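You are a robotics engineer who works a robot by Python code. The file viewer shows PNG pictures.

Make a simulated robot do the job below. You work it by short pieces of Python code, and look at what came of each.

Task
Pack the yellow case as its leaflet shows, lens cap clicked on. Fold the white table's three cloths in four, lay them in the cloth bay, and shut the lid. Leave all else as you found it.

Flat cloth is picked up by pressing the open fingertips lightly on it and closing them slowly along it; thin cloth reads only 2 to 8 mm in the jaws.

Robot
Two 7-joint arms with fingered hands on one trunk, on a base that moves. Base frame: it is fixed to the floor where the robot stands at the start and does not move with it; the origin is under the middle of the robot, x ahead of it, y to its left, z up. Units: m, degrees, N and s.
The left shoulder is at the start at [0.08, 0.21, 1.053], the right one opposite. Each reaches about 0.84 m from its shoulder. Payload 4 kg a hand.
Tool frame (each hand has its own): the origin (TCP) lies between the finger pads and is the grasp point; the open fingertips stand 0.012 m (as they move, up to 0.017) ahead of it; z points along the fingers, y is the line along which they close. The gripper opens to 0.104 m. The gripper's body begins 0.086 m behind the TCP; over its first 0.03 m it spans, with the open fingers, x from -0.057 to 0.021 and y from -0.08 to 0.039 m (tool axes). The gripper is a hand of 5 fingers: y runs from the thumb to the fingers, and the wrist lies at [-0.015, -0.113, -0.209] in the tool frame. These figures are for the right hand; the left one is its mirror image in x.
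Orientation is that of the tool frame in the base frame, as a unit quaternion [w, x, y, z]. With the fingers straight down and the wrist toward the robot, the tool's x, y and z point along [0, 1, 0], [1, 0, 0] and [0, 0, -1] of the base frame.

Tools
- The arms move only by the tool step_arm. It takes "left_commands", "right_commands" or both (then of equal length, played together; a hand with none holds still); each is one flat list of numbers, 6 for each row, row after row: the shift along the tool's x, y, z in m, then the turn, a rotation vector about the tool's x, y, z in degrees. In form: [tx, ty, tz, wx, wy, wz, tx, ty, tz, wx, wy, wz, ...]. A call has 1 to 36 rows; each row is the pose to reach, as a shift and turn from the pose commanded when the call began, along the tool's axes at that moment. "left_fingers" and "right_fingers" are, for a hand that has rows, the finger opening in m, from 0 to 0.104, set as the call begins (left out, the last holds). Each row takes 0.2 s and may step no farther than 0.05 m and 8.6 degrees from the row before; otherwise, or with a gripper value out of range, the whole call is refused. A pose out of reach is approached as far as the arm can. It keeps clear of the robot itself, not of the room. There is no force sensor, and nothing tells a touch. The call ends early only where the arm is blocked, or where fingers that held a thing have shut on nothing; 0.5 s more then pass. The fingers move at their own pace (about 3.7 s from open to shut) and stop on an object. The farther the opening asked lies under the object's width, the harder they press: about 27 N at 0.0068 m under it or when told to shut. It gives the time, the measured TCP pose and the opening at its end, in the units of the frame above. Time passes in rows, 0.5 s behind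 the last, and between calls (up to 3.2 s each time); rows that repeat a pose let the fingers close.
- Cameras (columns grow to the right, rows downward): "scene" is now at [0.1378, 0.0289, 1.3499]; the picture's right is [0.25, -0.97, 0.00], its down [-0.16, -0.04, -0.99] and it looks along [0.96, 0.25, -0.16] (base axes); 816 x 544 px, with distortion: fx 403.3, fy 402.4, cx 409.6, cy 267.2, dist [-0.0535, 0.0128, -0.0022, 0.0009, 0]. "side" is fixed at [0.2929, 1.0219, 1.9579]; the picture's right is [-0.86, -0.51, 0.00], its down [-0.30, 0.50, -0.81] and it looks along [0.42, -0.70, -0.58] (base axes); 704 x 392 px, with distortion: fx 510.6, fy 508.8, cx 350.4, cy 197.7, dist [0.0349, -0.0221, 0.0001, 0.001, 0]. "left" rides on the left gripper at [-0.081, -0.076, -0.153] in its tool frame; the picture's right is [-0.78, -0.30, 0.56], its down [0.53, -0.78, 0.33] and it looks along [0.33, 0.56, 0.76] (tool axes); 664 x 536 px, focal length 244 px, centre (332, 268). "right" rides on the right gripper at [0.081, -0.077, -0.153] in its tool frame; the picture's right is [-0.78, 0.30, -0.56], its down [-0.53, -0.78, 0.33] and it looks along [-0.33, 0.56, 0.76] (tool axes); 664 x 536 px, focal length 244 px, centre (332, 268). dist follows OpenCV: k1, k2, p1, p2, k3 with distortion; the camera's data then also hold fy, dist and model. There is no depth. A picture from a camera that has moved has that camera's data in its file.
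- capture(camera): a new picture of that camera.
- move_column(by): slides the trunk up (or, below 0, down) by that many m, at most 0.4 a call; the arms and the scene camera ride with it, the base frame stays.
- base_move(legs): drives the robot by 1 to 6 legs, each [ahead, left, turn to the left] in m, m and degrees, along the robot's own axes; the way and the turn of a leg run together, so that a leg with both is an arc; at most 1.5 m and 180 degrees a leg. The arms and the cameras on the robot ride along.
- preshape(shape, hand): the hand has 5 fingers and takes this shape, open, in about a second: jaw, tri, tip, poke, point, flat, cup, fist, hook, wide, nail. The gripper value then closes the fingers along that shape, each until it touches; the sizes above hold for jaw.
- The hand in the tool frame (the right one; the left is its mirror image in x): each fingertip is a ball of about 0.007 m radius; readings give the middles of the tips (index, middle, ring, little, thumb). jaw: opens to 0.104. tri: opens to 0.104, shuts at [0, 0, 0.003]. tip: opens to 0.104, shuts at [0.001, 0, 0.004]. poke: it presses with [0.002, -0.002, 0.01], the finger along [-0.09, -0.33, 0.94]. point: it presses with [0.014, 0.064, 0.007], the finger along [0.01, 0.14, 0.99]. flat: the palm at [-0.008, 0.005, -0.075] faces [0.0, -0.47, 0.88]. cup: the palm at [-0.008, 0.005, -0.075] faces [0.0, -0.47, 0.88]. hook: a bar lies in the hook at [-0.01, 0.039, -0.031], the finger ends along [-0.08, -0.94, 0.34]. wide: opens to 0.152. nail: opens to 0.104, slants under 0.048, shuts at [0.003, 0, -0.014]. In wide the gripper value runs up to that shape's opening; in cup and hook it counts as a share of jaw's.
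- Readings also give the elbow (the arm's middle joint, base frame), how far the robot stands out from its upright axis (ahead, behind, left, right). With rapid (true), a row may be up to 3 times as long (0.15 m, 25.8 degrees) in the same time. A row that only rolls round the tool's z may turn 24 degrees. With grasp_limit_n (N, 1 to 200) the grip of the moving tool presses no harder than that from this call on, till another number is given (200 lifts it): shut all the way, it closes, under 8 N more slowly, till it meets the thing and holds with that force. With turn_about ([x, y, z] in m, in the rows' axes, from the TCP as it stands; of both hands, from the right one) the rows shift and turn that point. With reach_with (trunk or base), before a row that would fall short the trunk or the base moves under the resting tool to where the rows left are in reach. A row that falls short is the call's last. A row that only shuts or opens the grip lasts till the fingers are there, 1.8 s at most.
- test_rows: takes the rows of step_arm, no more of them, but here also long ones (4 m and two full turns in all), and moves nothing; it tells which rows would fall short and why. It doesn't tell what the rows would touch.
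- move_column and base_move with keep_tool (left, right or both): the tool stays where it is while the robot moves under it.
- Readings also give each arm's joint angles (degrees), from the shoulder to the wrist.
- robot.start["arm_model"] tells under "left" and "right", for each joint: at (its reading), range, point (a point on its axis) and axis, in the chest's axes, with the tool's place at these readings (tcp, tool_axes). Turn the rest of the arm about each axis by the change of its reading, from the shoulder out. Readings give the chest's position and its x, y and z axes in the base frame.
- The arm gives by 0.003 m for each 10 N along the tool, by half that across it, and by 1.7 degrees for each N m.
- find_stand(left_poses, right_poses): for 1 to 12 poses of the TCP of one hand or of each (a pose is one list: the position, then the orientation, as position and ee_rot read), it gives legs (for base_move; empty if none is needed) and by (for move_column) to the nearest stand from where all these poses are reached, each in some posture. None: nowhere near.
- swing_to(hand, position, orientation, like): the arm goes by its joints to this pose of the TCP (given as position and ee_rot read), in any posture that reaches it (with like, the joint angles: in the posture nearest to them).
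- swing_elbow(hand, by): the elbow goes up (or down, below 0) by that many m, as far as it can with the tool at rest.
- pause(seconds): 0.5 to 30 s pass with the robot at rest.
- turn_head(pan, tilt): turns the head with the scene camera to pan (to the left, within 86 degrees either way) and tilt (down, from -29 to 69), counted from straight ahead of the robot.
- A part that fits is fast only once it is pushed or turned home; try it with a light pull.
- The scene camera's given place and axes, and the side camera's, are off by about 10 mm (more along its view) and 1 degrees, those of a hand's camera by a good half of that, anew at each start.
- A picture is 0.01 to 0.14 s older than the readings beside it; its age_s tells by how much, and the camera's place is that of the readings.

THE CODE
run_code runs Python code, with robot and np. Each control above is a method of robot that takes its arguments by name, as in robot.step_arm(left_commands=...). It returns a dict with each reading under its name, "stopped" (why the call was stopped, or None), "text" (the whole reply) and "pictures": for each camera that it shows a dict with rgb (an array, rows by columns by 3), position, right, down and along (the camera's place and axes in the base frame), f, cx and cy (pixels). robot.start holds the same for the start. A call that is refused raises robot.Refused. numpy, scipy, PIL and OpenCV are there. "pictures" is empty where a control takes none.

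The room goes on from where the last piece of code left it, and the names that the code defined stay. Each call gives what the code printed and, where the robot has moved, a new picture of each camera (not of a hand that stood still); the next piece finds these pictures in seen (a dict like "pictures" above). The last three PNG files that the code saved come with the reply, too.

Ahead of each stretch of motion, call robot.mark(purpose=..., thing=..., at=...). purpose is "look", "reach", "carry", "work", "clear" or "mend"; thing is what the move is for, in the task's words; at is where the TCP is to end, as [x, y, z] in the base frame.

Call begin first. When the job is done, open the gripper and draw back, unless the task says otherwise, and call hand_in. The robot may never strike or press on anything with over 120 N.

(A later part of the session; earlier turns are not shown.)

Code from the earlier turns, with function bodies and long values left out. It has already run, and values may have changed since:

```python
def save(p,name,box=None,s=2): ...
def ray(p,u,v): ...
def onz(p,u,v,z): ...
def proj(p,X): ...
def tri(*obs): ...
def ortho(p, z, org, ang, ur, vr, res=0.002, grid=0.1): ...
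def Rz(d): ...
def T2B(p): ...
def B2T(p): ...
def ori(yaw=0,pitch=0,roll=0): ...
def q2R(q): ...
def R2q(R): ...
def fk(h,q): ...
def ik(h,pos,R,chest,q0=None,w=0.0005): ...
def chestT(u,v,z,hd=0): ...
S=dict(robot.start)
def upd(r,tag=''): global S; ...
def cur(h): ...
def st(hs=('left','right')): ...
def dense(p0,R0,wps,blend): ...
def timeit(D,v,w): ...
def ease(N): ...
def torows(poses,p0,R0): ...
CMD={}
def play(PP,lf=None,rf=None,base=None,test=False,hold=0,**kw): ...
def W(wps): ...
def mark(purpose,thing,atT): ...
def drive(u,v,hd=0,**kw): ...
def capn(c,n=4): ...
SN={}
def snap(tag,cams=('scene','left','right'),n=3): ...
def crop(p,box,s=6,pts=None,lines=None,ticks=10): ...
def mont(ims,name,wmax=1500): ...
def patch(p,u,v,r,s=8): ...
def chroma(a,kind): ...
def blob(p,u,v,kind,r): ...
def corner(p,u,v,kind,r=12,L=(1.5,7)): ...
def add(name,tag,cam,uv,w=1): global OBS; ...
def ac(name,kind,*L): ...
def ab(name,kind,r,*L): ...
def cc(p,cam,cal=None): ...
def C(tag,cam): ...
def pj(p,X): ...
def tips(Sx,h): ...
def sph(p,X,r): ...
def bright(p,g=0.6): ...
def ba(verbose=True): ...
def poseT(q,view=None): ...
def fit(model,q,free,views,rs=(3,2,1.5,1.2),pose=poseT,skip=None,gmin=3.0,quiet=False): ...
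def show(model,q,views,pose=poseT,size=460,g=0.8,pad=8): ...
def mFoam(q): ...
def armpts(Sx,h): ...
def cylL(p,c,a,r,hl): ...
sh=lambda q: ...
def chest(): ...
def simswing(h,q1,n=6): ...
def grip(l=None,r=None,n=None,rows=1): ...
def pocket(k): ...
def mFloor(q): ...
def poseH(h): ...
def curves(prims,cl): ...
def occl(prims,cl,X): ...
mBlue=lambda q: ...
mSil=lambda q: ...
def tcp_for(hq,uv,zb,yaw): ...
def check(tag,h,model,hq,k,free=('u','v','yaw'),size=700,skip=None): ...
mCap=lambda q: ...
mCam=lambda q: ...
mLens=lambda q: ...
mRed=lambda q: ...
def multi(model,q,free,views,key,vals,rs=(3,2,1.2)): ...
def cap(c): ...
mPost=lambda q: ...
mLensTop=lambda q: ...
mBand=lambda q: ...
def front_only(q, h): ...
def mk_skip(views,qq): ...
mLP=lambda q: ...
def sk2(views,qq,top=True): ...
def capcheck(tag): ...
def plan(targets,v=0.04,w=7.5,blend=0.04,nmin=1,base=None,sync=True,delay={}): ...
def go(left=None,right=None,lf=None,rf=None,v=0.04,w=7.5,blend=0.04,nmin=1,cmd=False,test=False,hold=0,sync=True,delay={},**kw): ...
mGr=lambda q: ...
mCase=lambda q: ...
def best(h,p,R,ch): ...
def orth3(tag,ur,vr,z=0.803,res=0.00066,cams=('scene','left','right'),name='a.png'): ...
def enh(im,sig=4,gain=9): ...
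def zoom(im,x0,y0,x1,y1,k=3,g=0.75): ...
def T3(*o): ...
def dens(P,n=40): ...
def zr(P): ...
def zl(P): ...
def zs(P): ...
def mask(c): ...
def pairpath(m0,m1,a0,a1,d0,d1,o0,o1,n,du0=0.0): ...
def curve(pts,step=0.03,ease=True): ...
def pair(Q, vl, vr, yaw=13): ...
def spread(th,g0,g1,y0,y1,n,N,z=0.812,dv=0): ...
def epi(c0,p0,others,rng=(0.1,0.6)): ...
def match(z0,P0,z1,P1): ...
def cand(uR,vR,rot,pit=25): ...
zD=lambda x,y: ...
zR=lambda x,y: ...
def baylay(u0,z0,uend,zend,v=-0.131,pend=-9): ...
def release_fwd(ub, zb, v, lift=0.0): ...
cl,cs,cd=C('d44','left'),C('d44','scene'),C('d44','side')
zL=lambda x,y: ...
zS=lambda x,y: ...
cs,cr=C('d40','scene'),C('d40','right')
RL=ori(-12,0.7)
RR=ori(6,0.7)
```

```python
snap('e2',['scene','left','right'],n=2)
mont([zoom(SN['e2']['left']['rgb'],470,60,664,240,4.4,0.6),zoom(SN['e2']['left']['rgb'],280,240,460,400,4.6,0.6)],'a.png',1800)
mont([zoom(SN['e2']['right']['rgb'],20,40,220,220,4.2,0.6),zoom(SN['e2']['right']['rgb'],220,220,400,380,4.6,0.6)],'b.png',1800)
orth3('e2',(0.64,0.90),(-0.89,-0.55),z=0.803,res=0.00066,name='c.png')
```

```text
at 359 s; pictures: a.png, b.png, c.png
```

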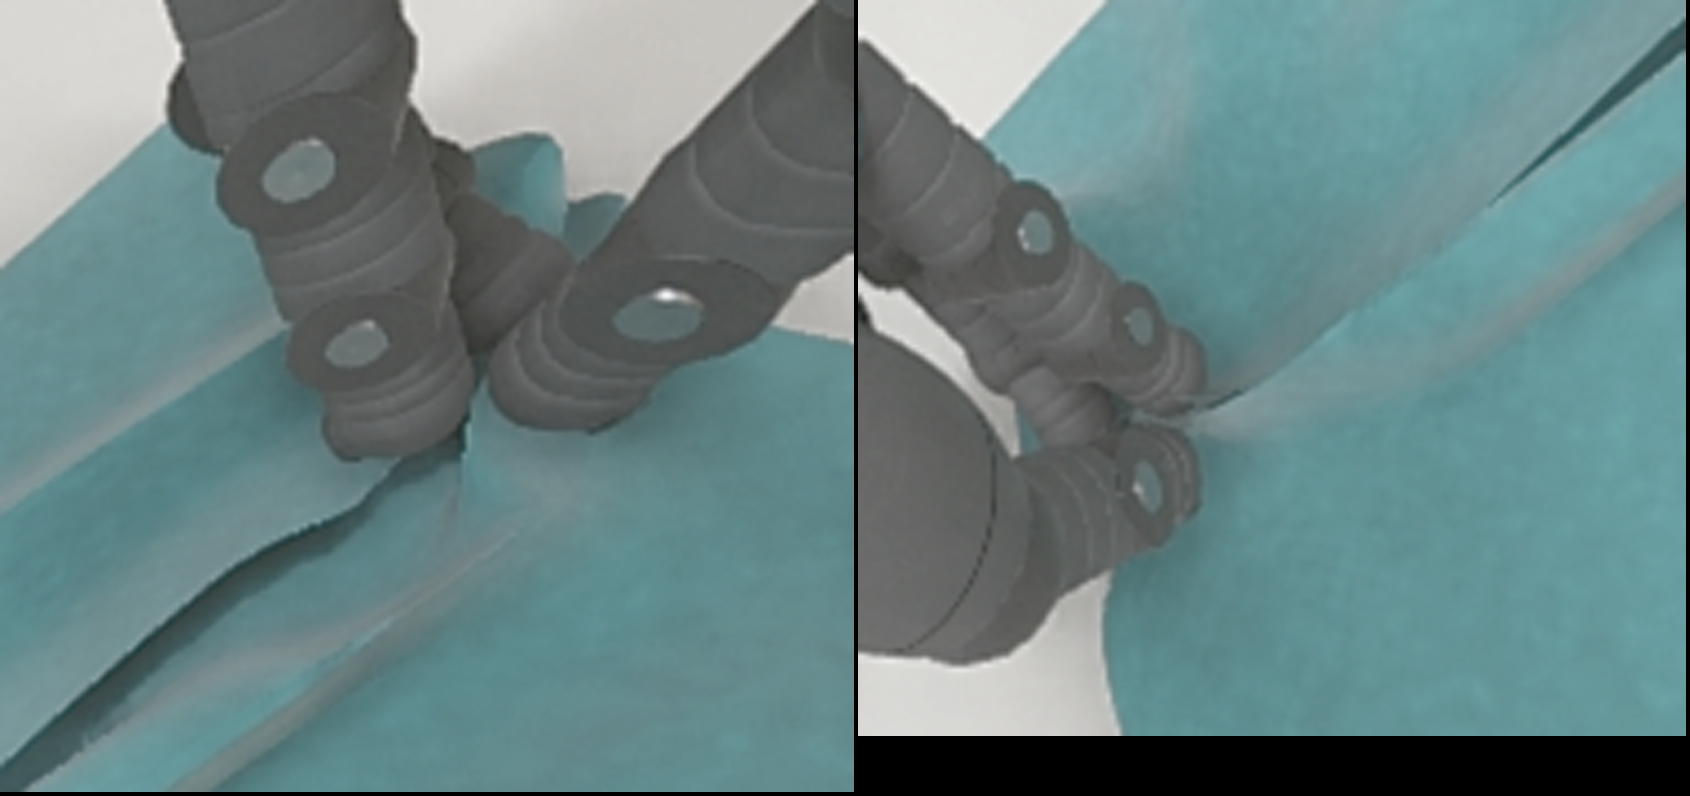

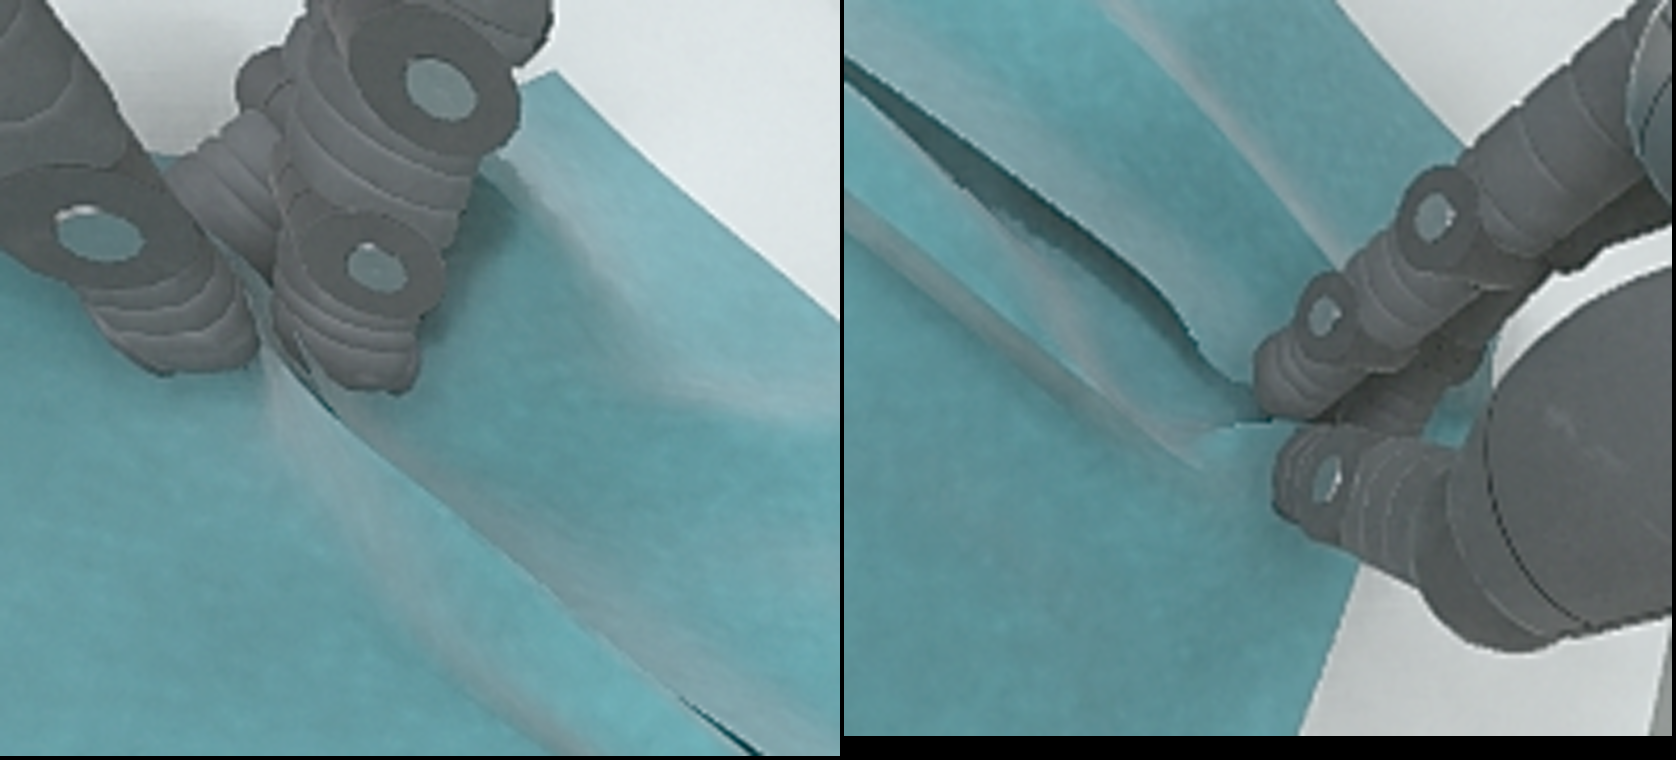

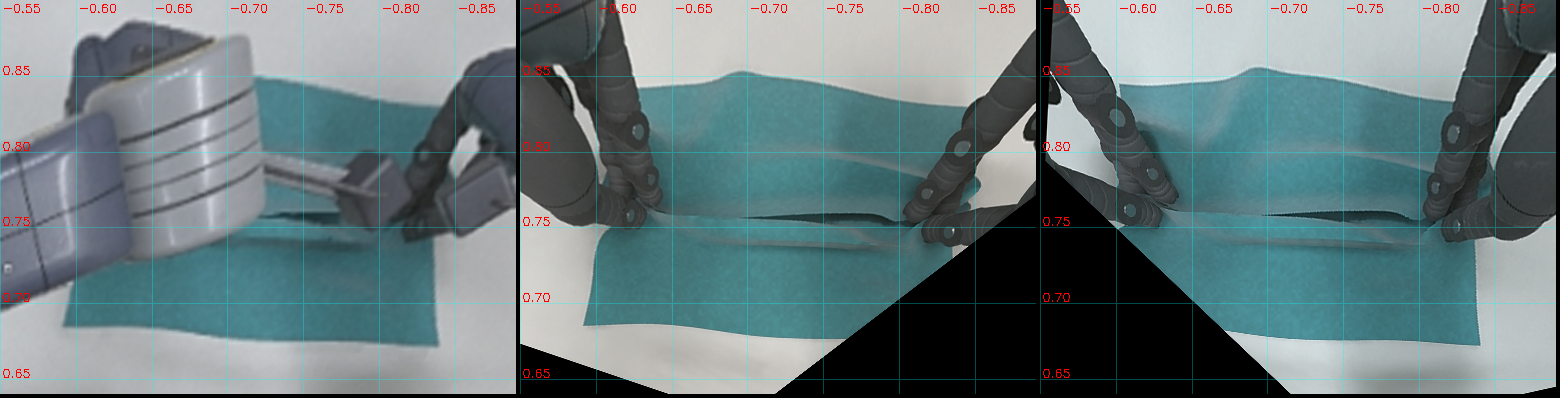

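```python
mark('mend','teal cloth',(0.7715,-0.628,0.812))
grip(0.08,0.08,rows=2)
if S['left_finger_gap']<0.074: grip(0.08,0.08,rows=1)
snap('e3',['scene','left','right'],n=2)
orth3('e3',(0.62,0.92),(-0.89,-0.55),z=0.803,res=0.00066,name='c.png')
```

```text
left gap 0.0792 [[-0.009, 0.0482, 0.0037], [0.0097, 0.0482, 0.0019], [-0.0005, -0.049, 0.0027]] [ 0.7714 -0.6279  0.8113]
right gap 0.0801 [[0.0088, 0.0476, 0.0043], [-0.0088, 0.0462, 0.0032], [-0.0008, -0.0492, 0.0033]] [ 0.7606 -0.8196  0.8117]
at 360 s; pictures: scene, right, left, side, c.png
```

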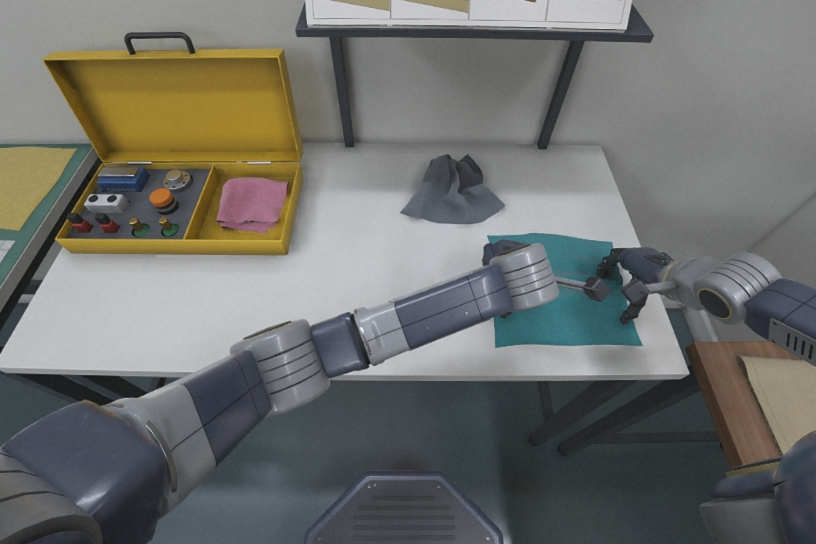

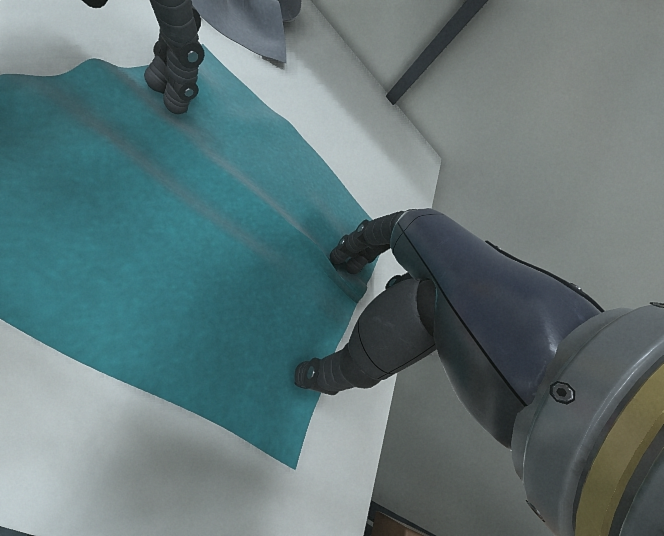

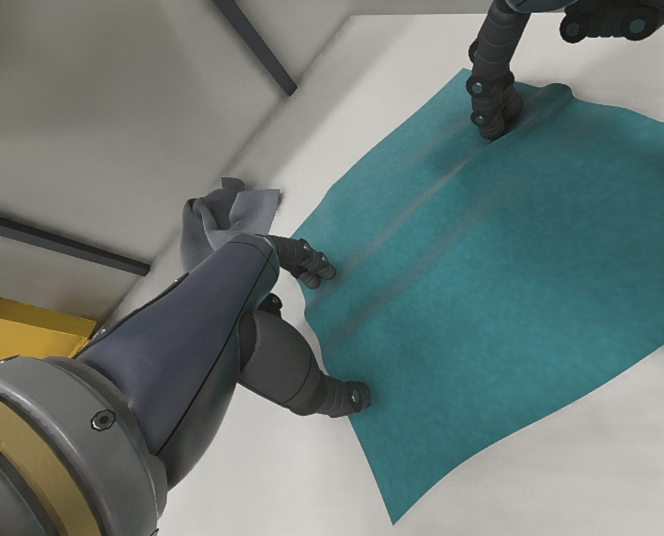

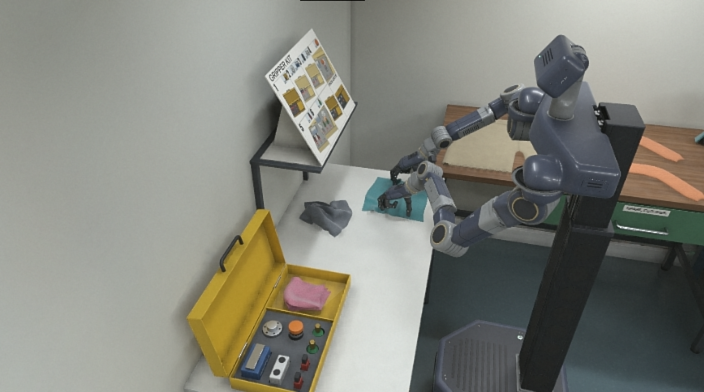

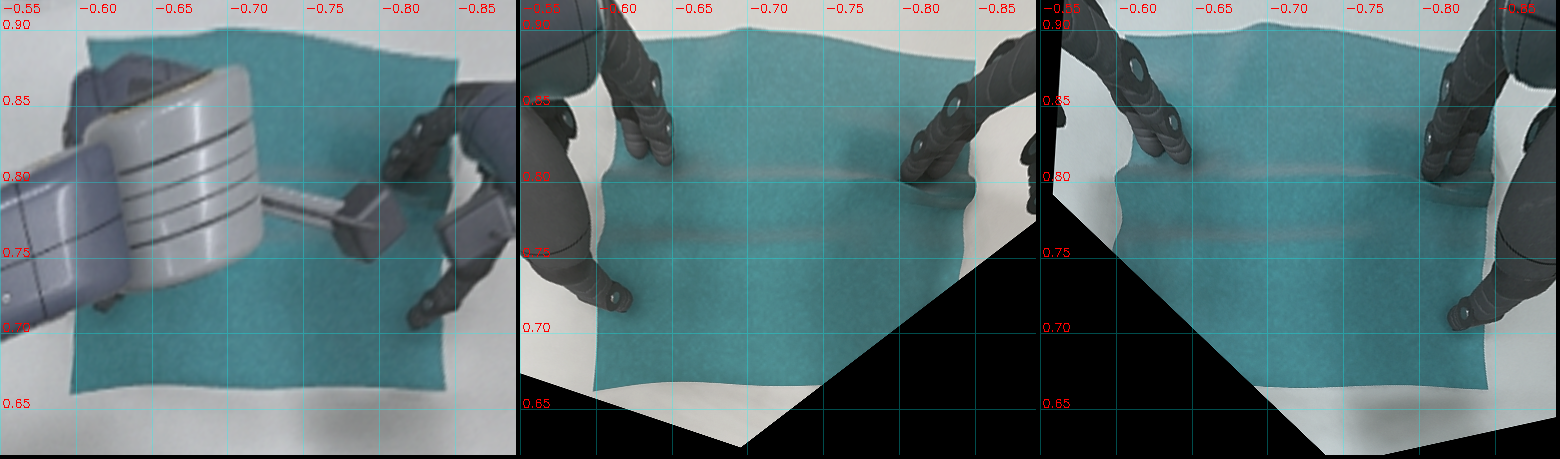

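```python
RL=ori(-12,1.2); RR=ori(6,1.2)
mark('mend','teal cloth',(0.780,-0.63,0.811))
go(left=[((0.7725,-0.628,0.819),RL,0.006),((0.780,-0.63,0.819),RL,0.003),((0.780,-0.63,0.8088),RL,0.005)],right=[((0.762,-0.8195,0.819),RR,0.006),((0.7735,-0.818,0.819),RR,0.003),((0.7735,-0.818,0.8088),RR,0.005)],lf=0.06,rf=0.06,blend=0.003,cmd=True)
st()
grip(0.032,0.032,15,rows=1)
snap('e4',['left','right'],n=1)
mont([zoom(SN['e4']['left']['rgb'],280,40,664,420,2.2,0.6),zoom(SN['e4']['right']['rgb'],0,40,400,420,2.2,0.6)],'a.png',1800)
```

```text
left off target by [-0.0001 -0.0011  0.0033]
right off target by [0.0008 0.0009 0.0039]
t 362.8 base T [ 0.2952 -0.4448] 0.3 chest z 1.2026 head [-0.1, 56.0]
left [ 0.7799 -0.6311  0.8121] y [ 0.978 -0.209  0.015] z [ 0.014 -0.008 -1.   ] gap 0.0585 tri q [-25.7, 45.0, -49.7, 62.1, 0.7, -73.0, 59.6] elb [ 0.566 -0.31   0.981]
right [ 0.7743 -0.8171  0.8127] y [0.995 0.1   0.021] z [ 0.021 -0.001 -1.   ] gap 0.0606 tri q [80.8, 78.4, -118.4, 93.6, 55.6, -27.0, 28.4] elb [ 0.41  -0.952  1.151]
left gap 0.0237 [[-0.0084, 0.0146, 0.0021], [0.0091, 0.0139, 0.0018], [-0.0015, -0.0102, -0.0001]] [ 0.7803 -0.6304  0.81  ]
right gap 0.0201 [[0.0079, 0.0107, 0.0023], [-0.0091, 0.0116, 0.0024], [0.001, -0.0127, -0.0007]] [ 0.7744 -0.8178  0.8107]
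at 364 s; pictures: scene, right, left, side, a.png
```

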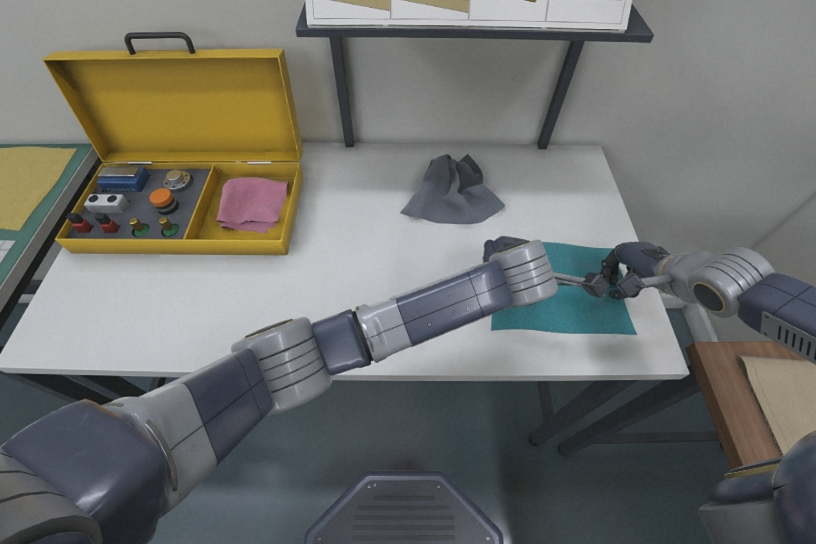

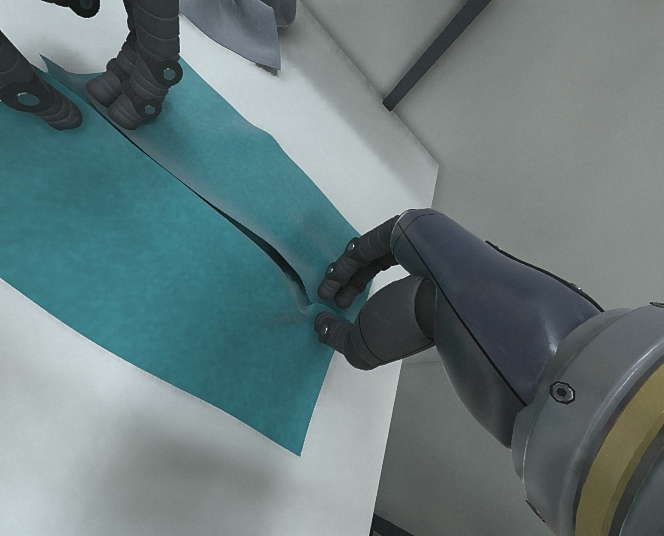

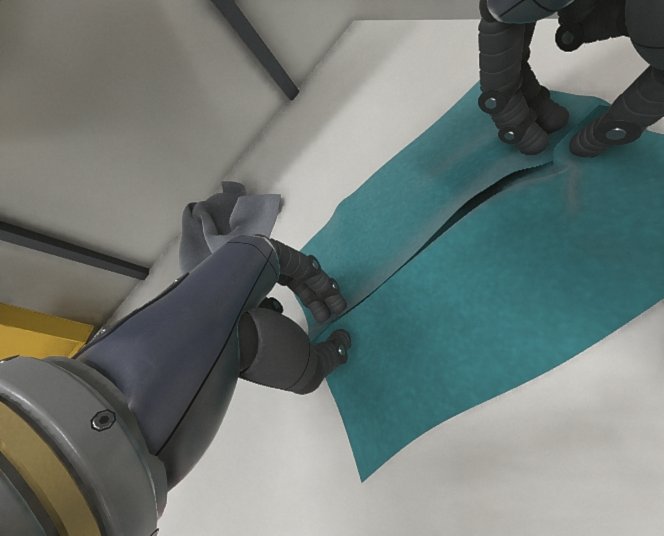

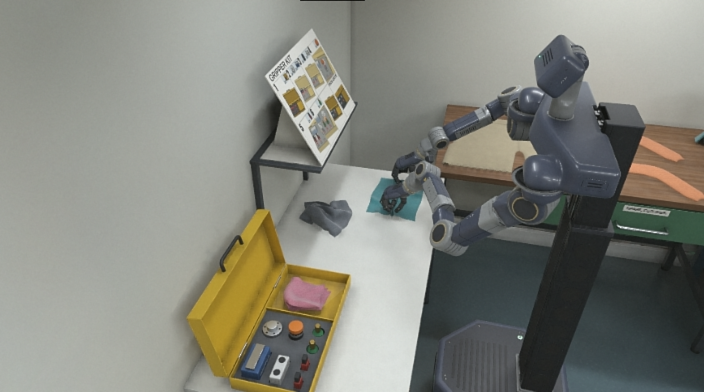

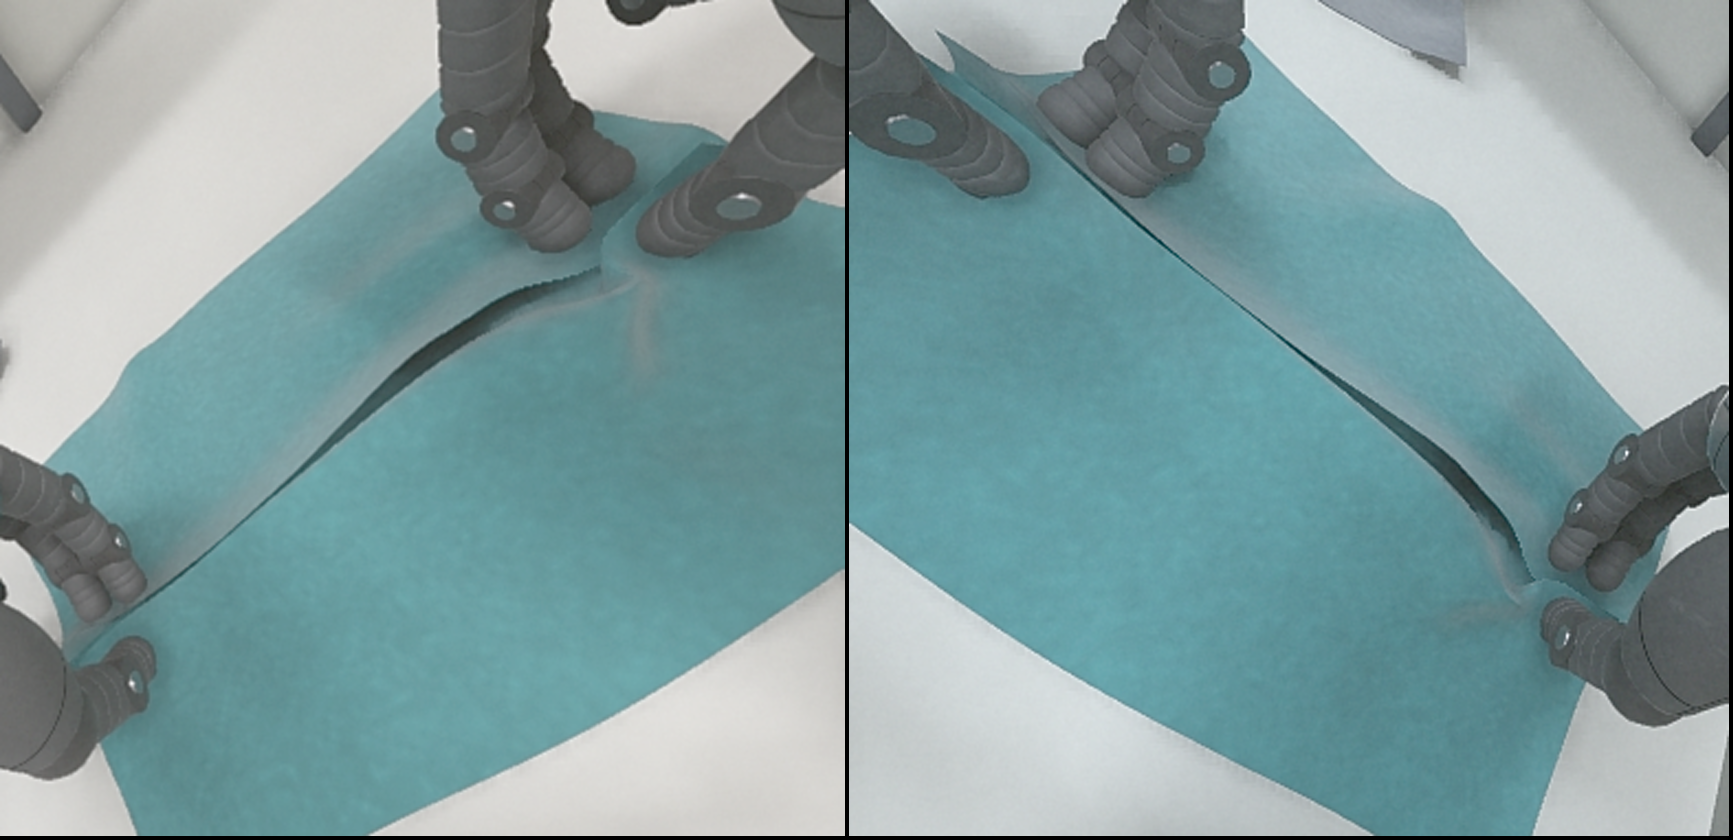

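```python
r=upd(robot.step_arm(left_commands=[0,0,-0.001,0,0,0]*12+[0,0,-0.001,0,0,0],right_commands=[0,0,-0.001,0,0,0]*13,left_fingers=0.088,right_fingers=0.092))
st()
snap('e5',['scene','left','right'],n=2)
orth3('e5',(0.62,0.94),(-0.89,-0.55),z=0.802,res=0.00066,name='c.png')
```

```text
t 368.1 base T [ 0.2952 -0.4448] 0.3 chest z 1.2025 head [-0.1, 56.0]
left [ 0.7792 -0.6302  0.8114] y [ 0.978 -0.208  0.014] z [ 0.013 -0.006 -1.   ] gap 0.0888 tri q [-25.6, 44.8, -49.7, 62.3, 0.7, -73.2, 59.6] elb [ 0.565 -0.309  0.981]
right [ 0.7726 -0.8175  0.812 ] y [0.995 0.1   0.018] z [ 0.018 -0.    -1.   ] gap 0.09 tri q [81.1, 78.3, -118.5, 93.8, 55.4, -27.1, 28.5] elb [ 0.408 -0.951  1.151]
at 368 s; pictures: scene, right, left, side, c.png
```

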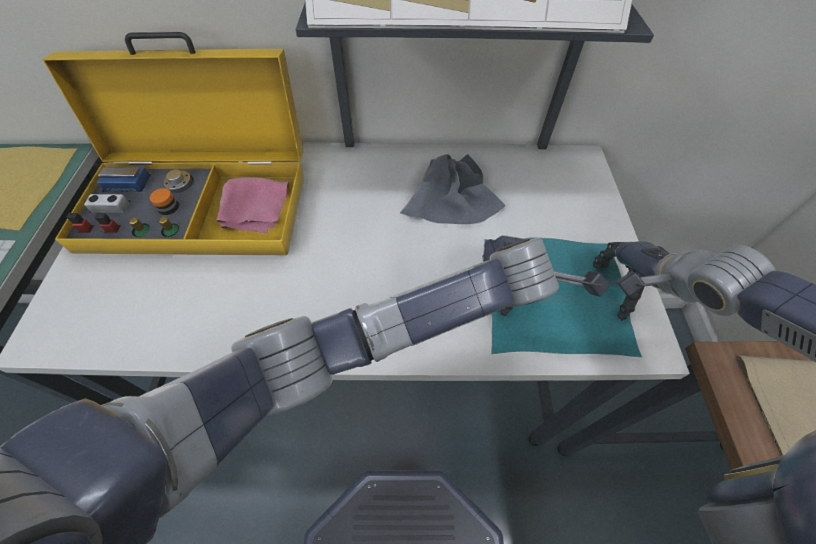

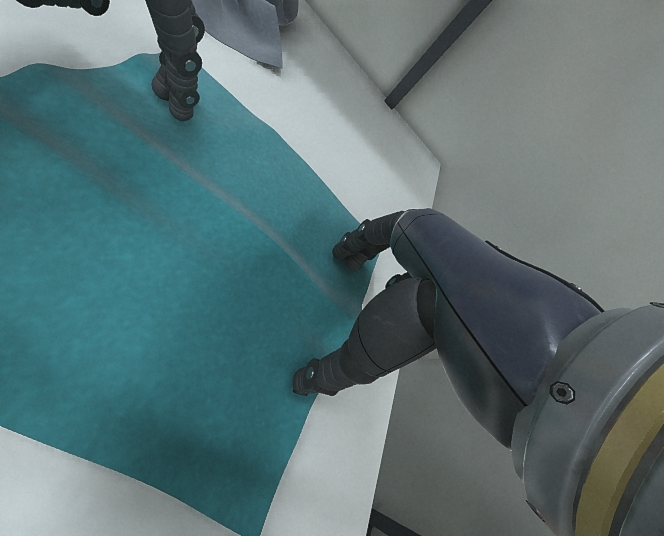

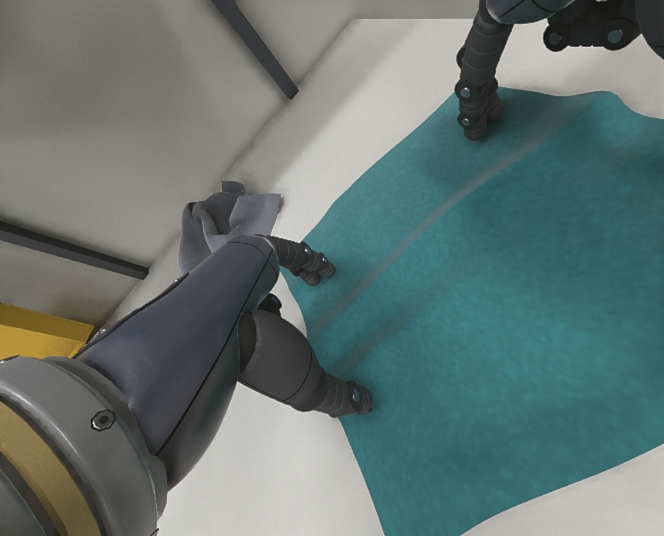

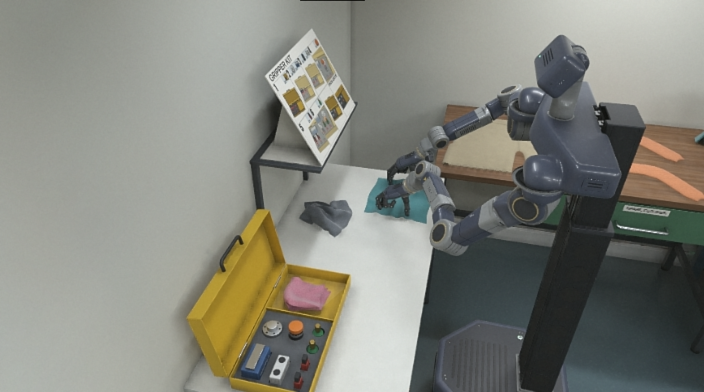

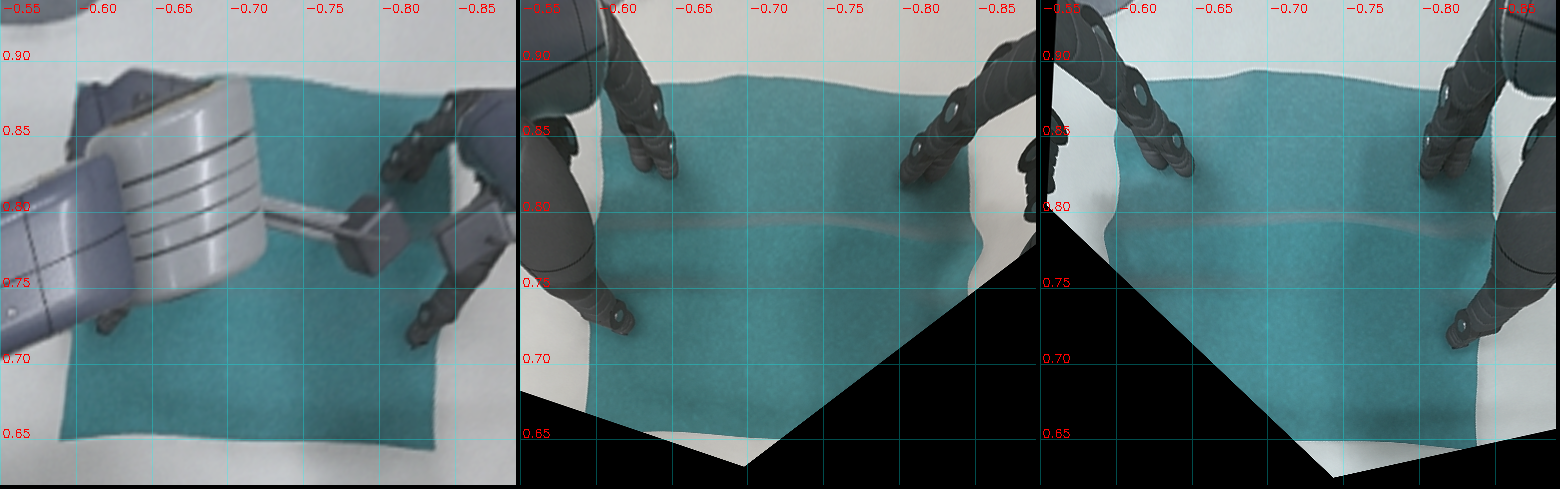

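```python
st(['left','right']) if True else None
```

```text
t 368.1 base T [ 0.2952 -0.4448] 0.3 chest z 1.2025 head [-0.1, 56.0]
left [ 0.7792 -0.6302  0.8114] y [ 0.978 -0.208  0.014] z [ 0.013 -0.006 -1.   ] gap 0.0888 tri q [-25.6, 44.8, -49.7, 62.3, 0.7, -73.2, 59.6] elb [ 0.565 -0.309  0.981]
right [ 0.7726 -0.8175  0.812 ] y [0.995 0.1   0.018] z [ 0.018 -0.    -1.   ] gap 0.09 tri q [81.1, 78.3, -118.5, 93.8, 55.4, -27.1, 28.5] elb [ 0.408 -0.951  1.151]
at 368 s; pictures: none, as the robot has not moved
```

```python
snap('e6')
orth3('e6',(0.60,0.95),(-0.90,-0.55),z=0.803,res=0.00066)
mont([C('e6','left')['rgb'],C('e6','right')['rgb'],C('e6','scene')['rgb']],'b.png',1400)
```

```text
at 368 s; pictures: a.png, b.png
```

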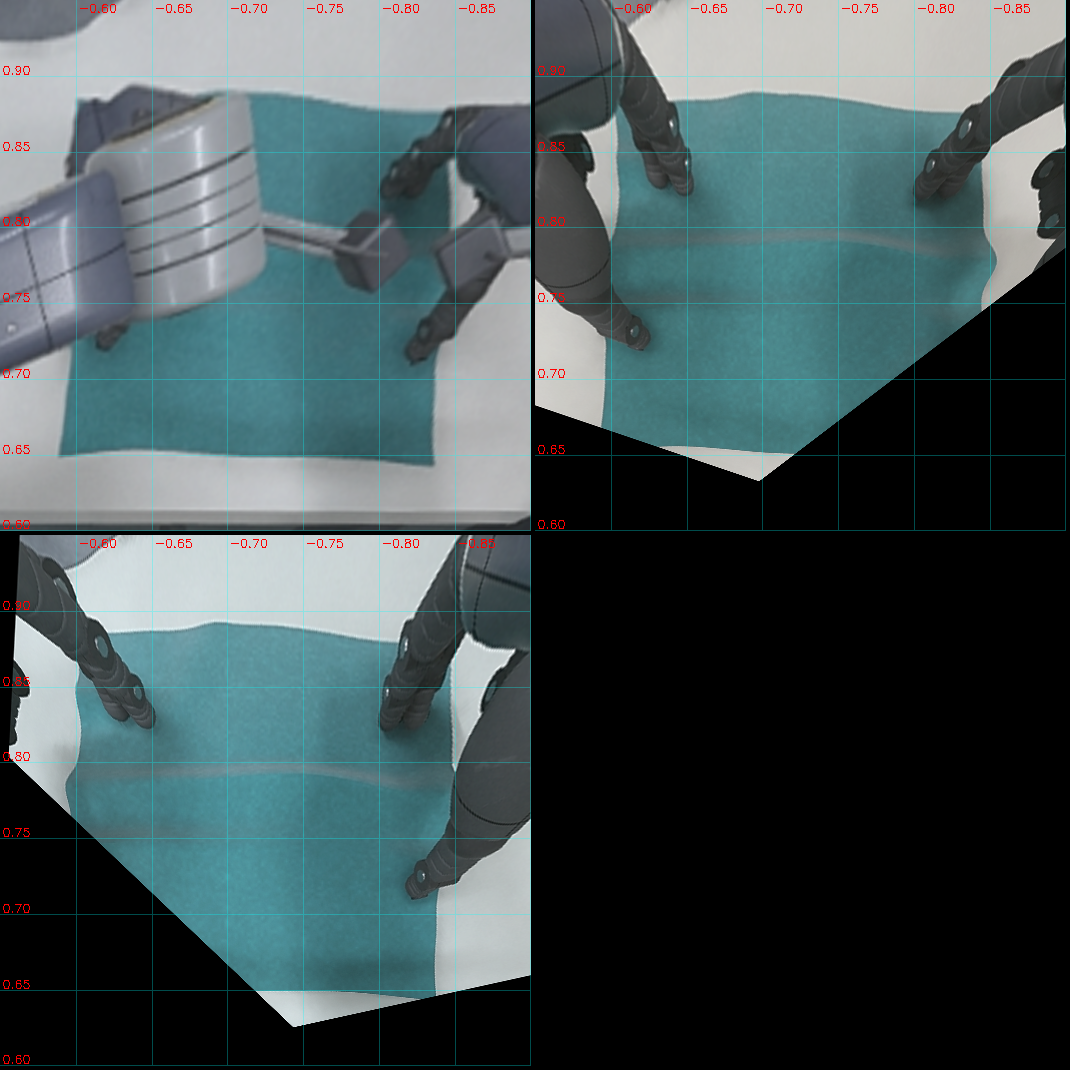

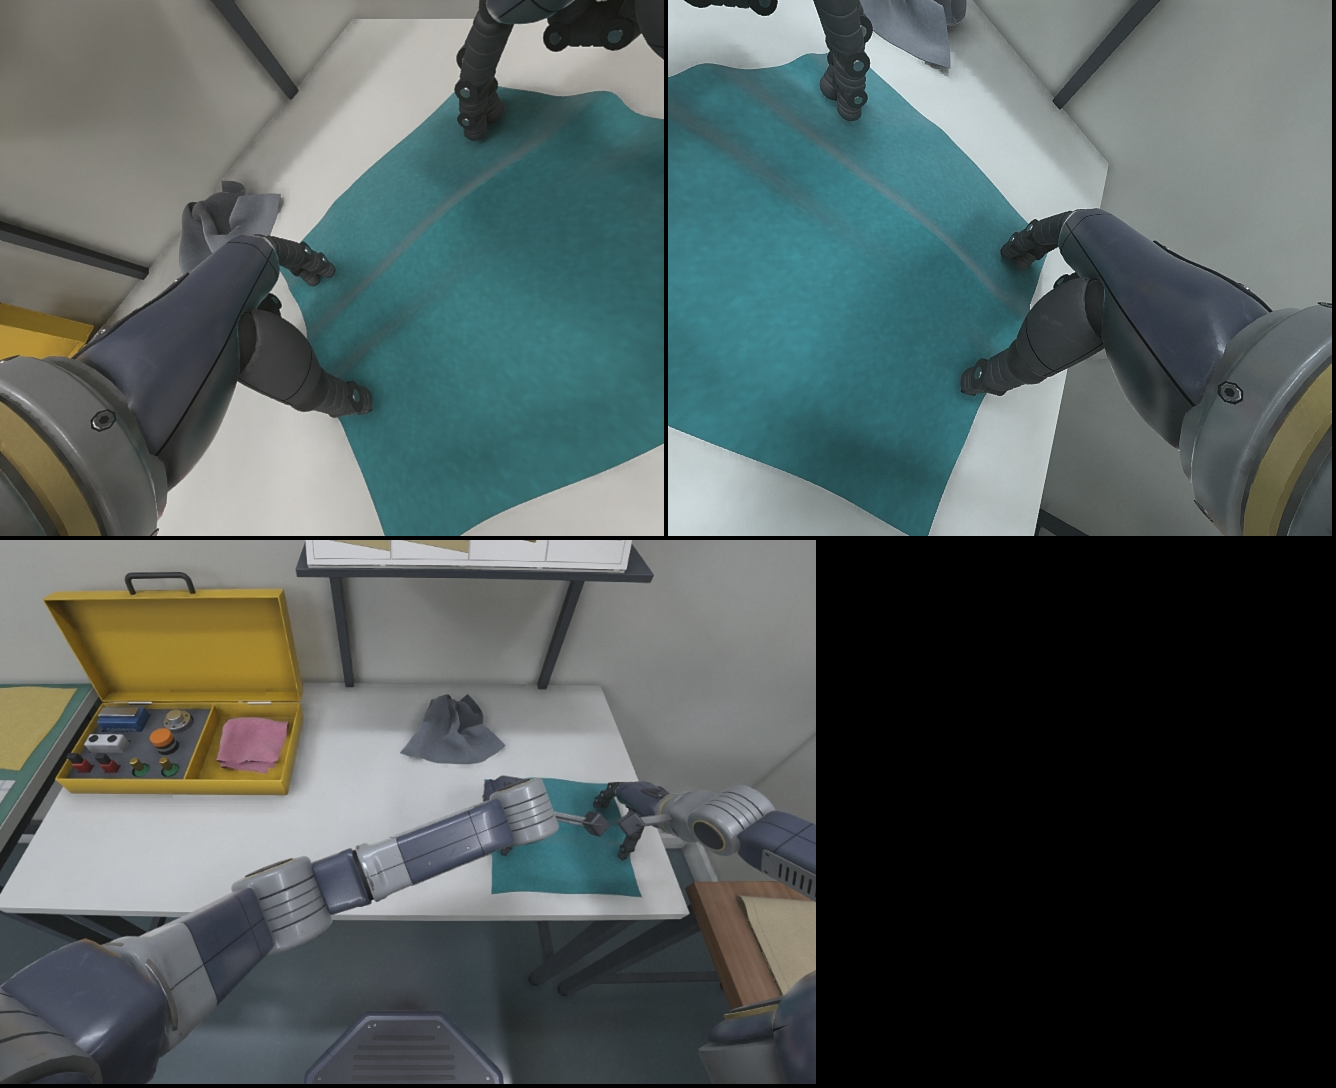

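```python
mark('reach','teal cloth',(0.775,-0.628,0.81))
PL=(0.775,-0.628); PR=(0.767,-0.8165)
zs=[0.817,0.821,0.822,0.822,0.822,0.822,0.821,0.819,0.816,0.813,0.811,0.8098]
l0=B2T(cur('left')[0]); r0=B2T(cur('right')[0])
L=[];R=[]
for k,z in enumerate(zs):
    s=min(1,max(0,(k-0.5)/5))
    L.append((T2B((l0[0]*(1-s)+PL[0]*s,l0[1]*(1-s)+PL[1]*s,z)),ori(-12,1.2)))
    R.append((T2B((r0[0]*(1-s)+PR[0]*s,r0[1]*(1-s)+PR[1]*s,z)),ori(6,1.2)))
play({'left':L[:2],'right':R[:2]})
play({'left':L[2:],'right':R[2:]},lf=0.038,rf=0.038,base=dict(CMD))
st()
for h in ('left','right'): print([B2T(S[h+'_fingertips'][i]).round(4) if False else S[h+'_fingertips'][i] for i in (0,1,4)])
snap('e7')
mont([zoom(C('e7','left')['rgb'],200,30,664,450,2),zoom(C('e7','right')['rgb'],0,30,464,450,2)],'a.png',1900)
```

```text
left off target by [ 0.0008  0.0005 -0.0015]
right off target by [ 0.0003 -0.0003 -0.0018]
left off target by [ 0.001  -0.0004  0.0025]
right off target by [0.0018 0.0007 0.0028]
t 371.4 base T [ 0.2952 -0.4448] 0.3 chest z 1.2026 head [-0.1, 56.0]
left [ 0.776  -0.6284  0.8123] y [ 0.977 -0.209  0.03 ] z [ 0.029 -0.006 -1.   ] gap 0.0381 tri q [-25.3, 43.8, -50.0, 63.8, -0.8, -73.6, 60.0] elb [ 0.562 -0.306  0.977]
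right [ 0.7688 -0.8158  0.8126] y [0.994 0.107 0.029] z [ 0.029  0.003 -1.   ] gap 0.0378 tri q [82.2, 78.0, -118.7, 94.6, 55.0, -26.5, 27.8] elb [ 0.402 -0.952  1.15 ]
[[-0.0083, 0.0256, 0.0042], [0.0093, 0.0271, 0.0048], [0.0, -0.0267, 0.0022]]
[[0.0082, 0.0248, 0.0038], [-0.0087, 0.0264, 0.0041], [-0.0012, -0.0258, 0.0024]]
at 371 s; pictures: scene, right, left, side, a.png
```

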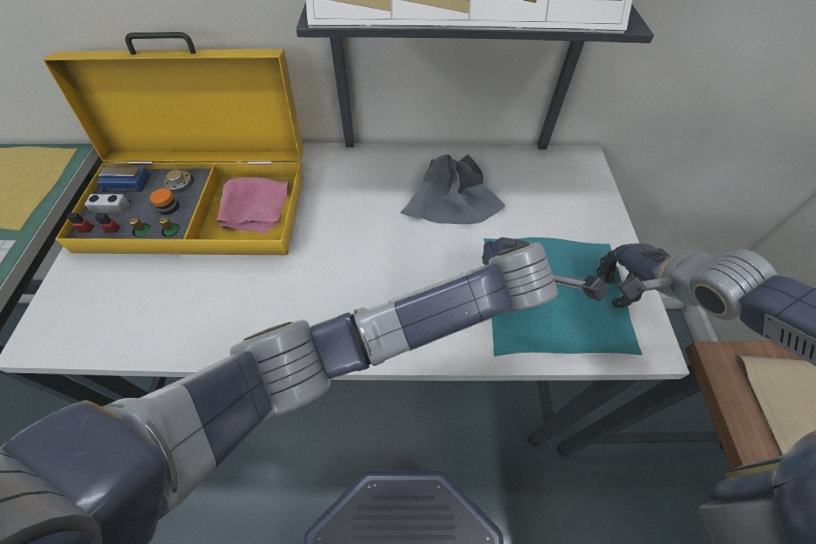

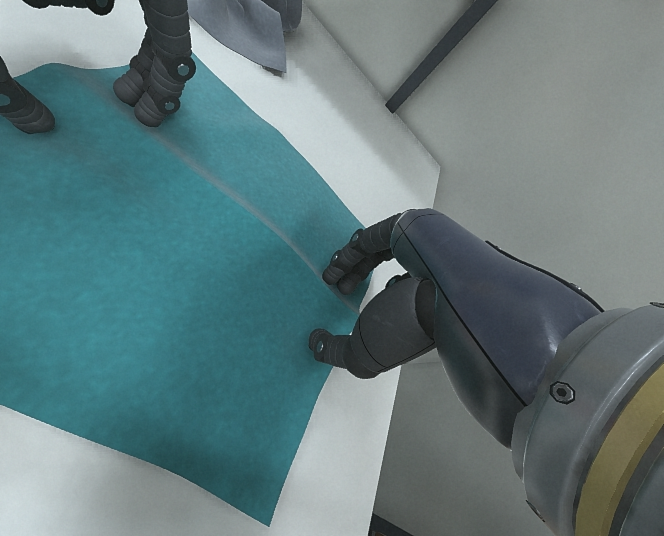

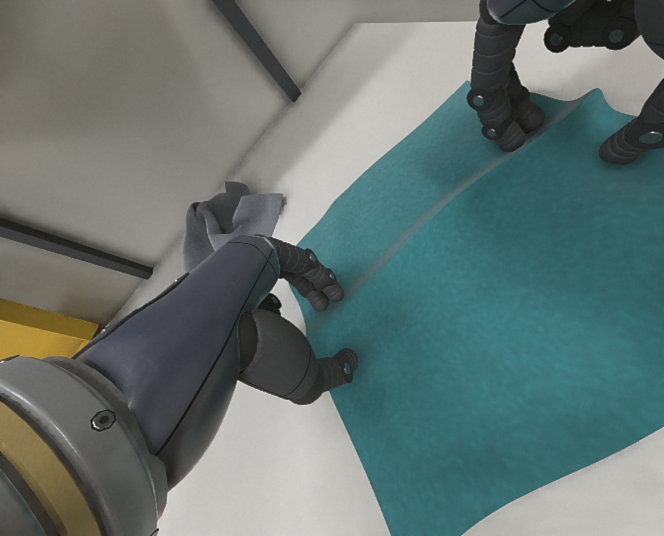

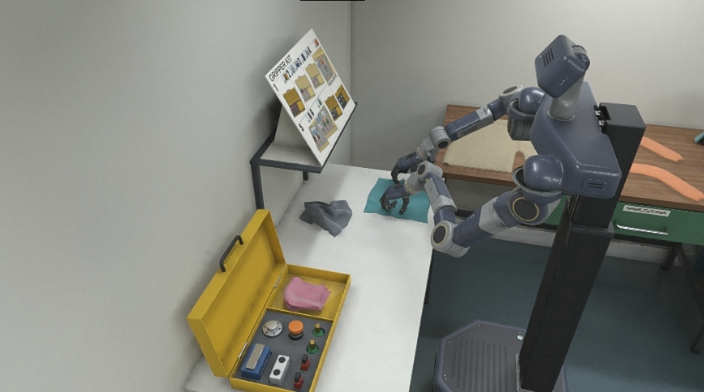

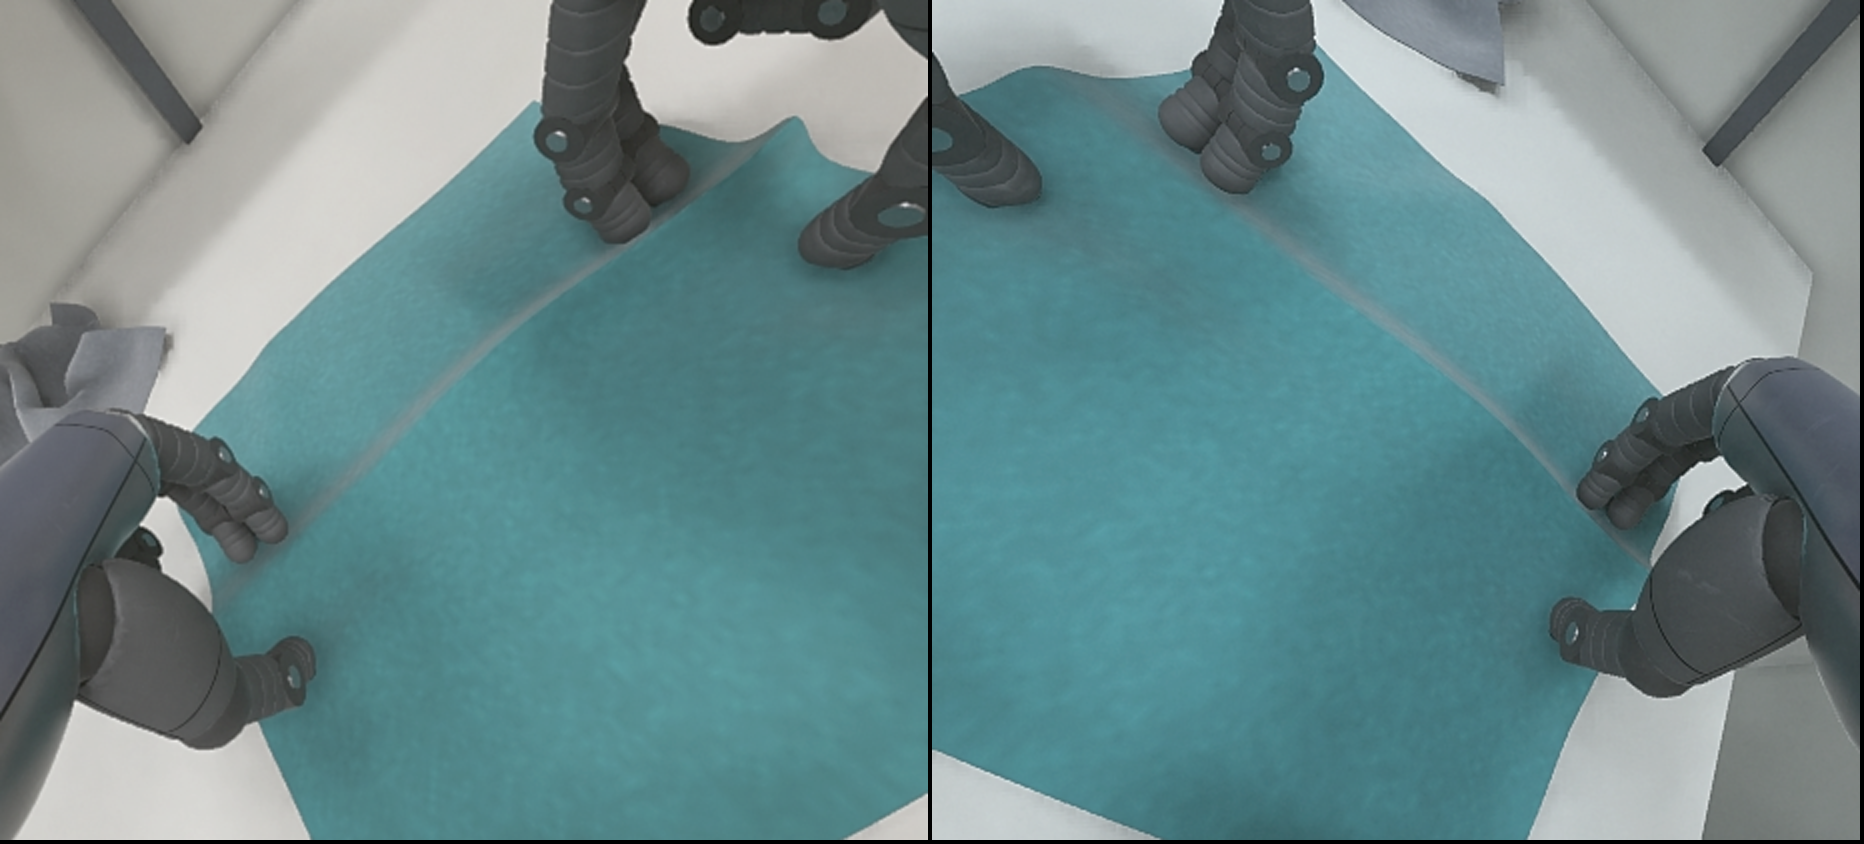

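```python
mark('work','teal cloth',(0.775,-0.628,0.81))
play({'left':[(T2B((*PL,0.8105)),ori(-12,1.2))],'right':[(T2B((*PR,0.8105)),ori(6,1.2))]},base=dict(CMD),lf=0.0,rf=0.0,hold=7)
st()
for h in ('left','right'): print([S[h+'_fingertips'][i] for i in (0,1,4)])
snap('e8')
mont([zoom(C('e8','left')['rgb'],200,30,664,450,2),zoom(C('e8','right')['rgb'],0,30,464,450,2)],'a.png',1900)
```

```text
left off target by [ 0.0006 -0.0016  0.0015]
right off target by [0.0012 0.0013 0.001 ]
t 375.1 base T [ 0.2952 -0.4449] 0.3 chest z 1.2026 head [-0.1, 56.0]
left [ 0.7756 -0.6296  0.812 ] y [ 0.977 -0.212  0.034] z [ 0.033 -0.008 -0.999] gap 0.0 tri q [-24.6, 44.3, -51.9, 63.9, 0.0, -73.4, 61.0] elb [ 0.565 -0.305  0.98 ]
right [ 0.7682 -0.8152  0.8115] y [0.993 0.11  0.032] z [ 0.032  0.006 -0.999] gap 0.0 tri q [82.5, 77.6, -118.7, 94.8, 54.3, -26.3, 27.9] elb [ 0.401 -0.951  1.148]
[[-0.0081, -0.0012, 0.0021], [0.0112, 0.0001, 0.0037], [-0.0008, -0.0063, 0.0021]]
[[0.0054, -0.0005, 0.0034], [-0.0081, 0.0003, 0.0023], [-0.0004, -0.0059, 0.0019]]
at 375 s; pictures: scene, right, left, side, a.png
```

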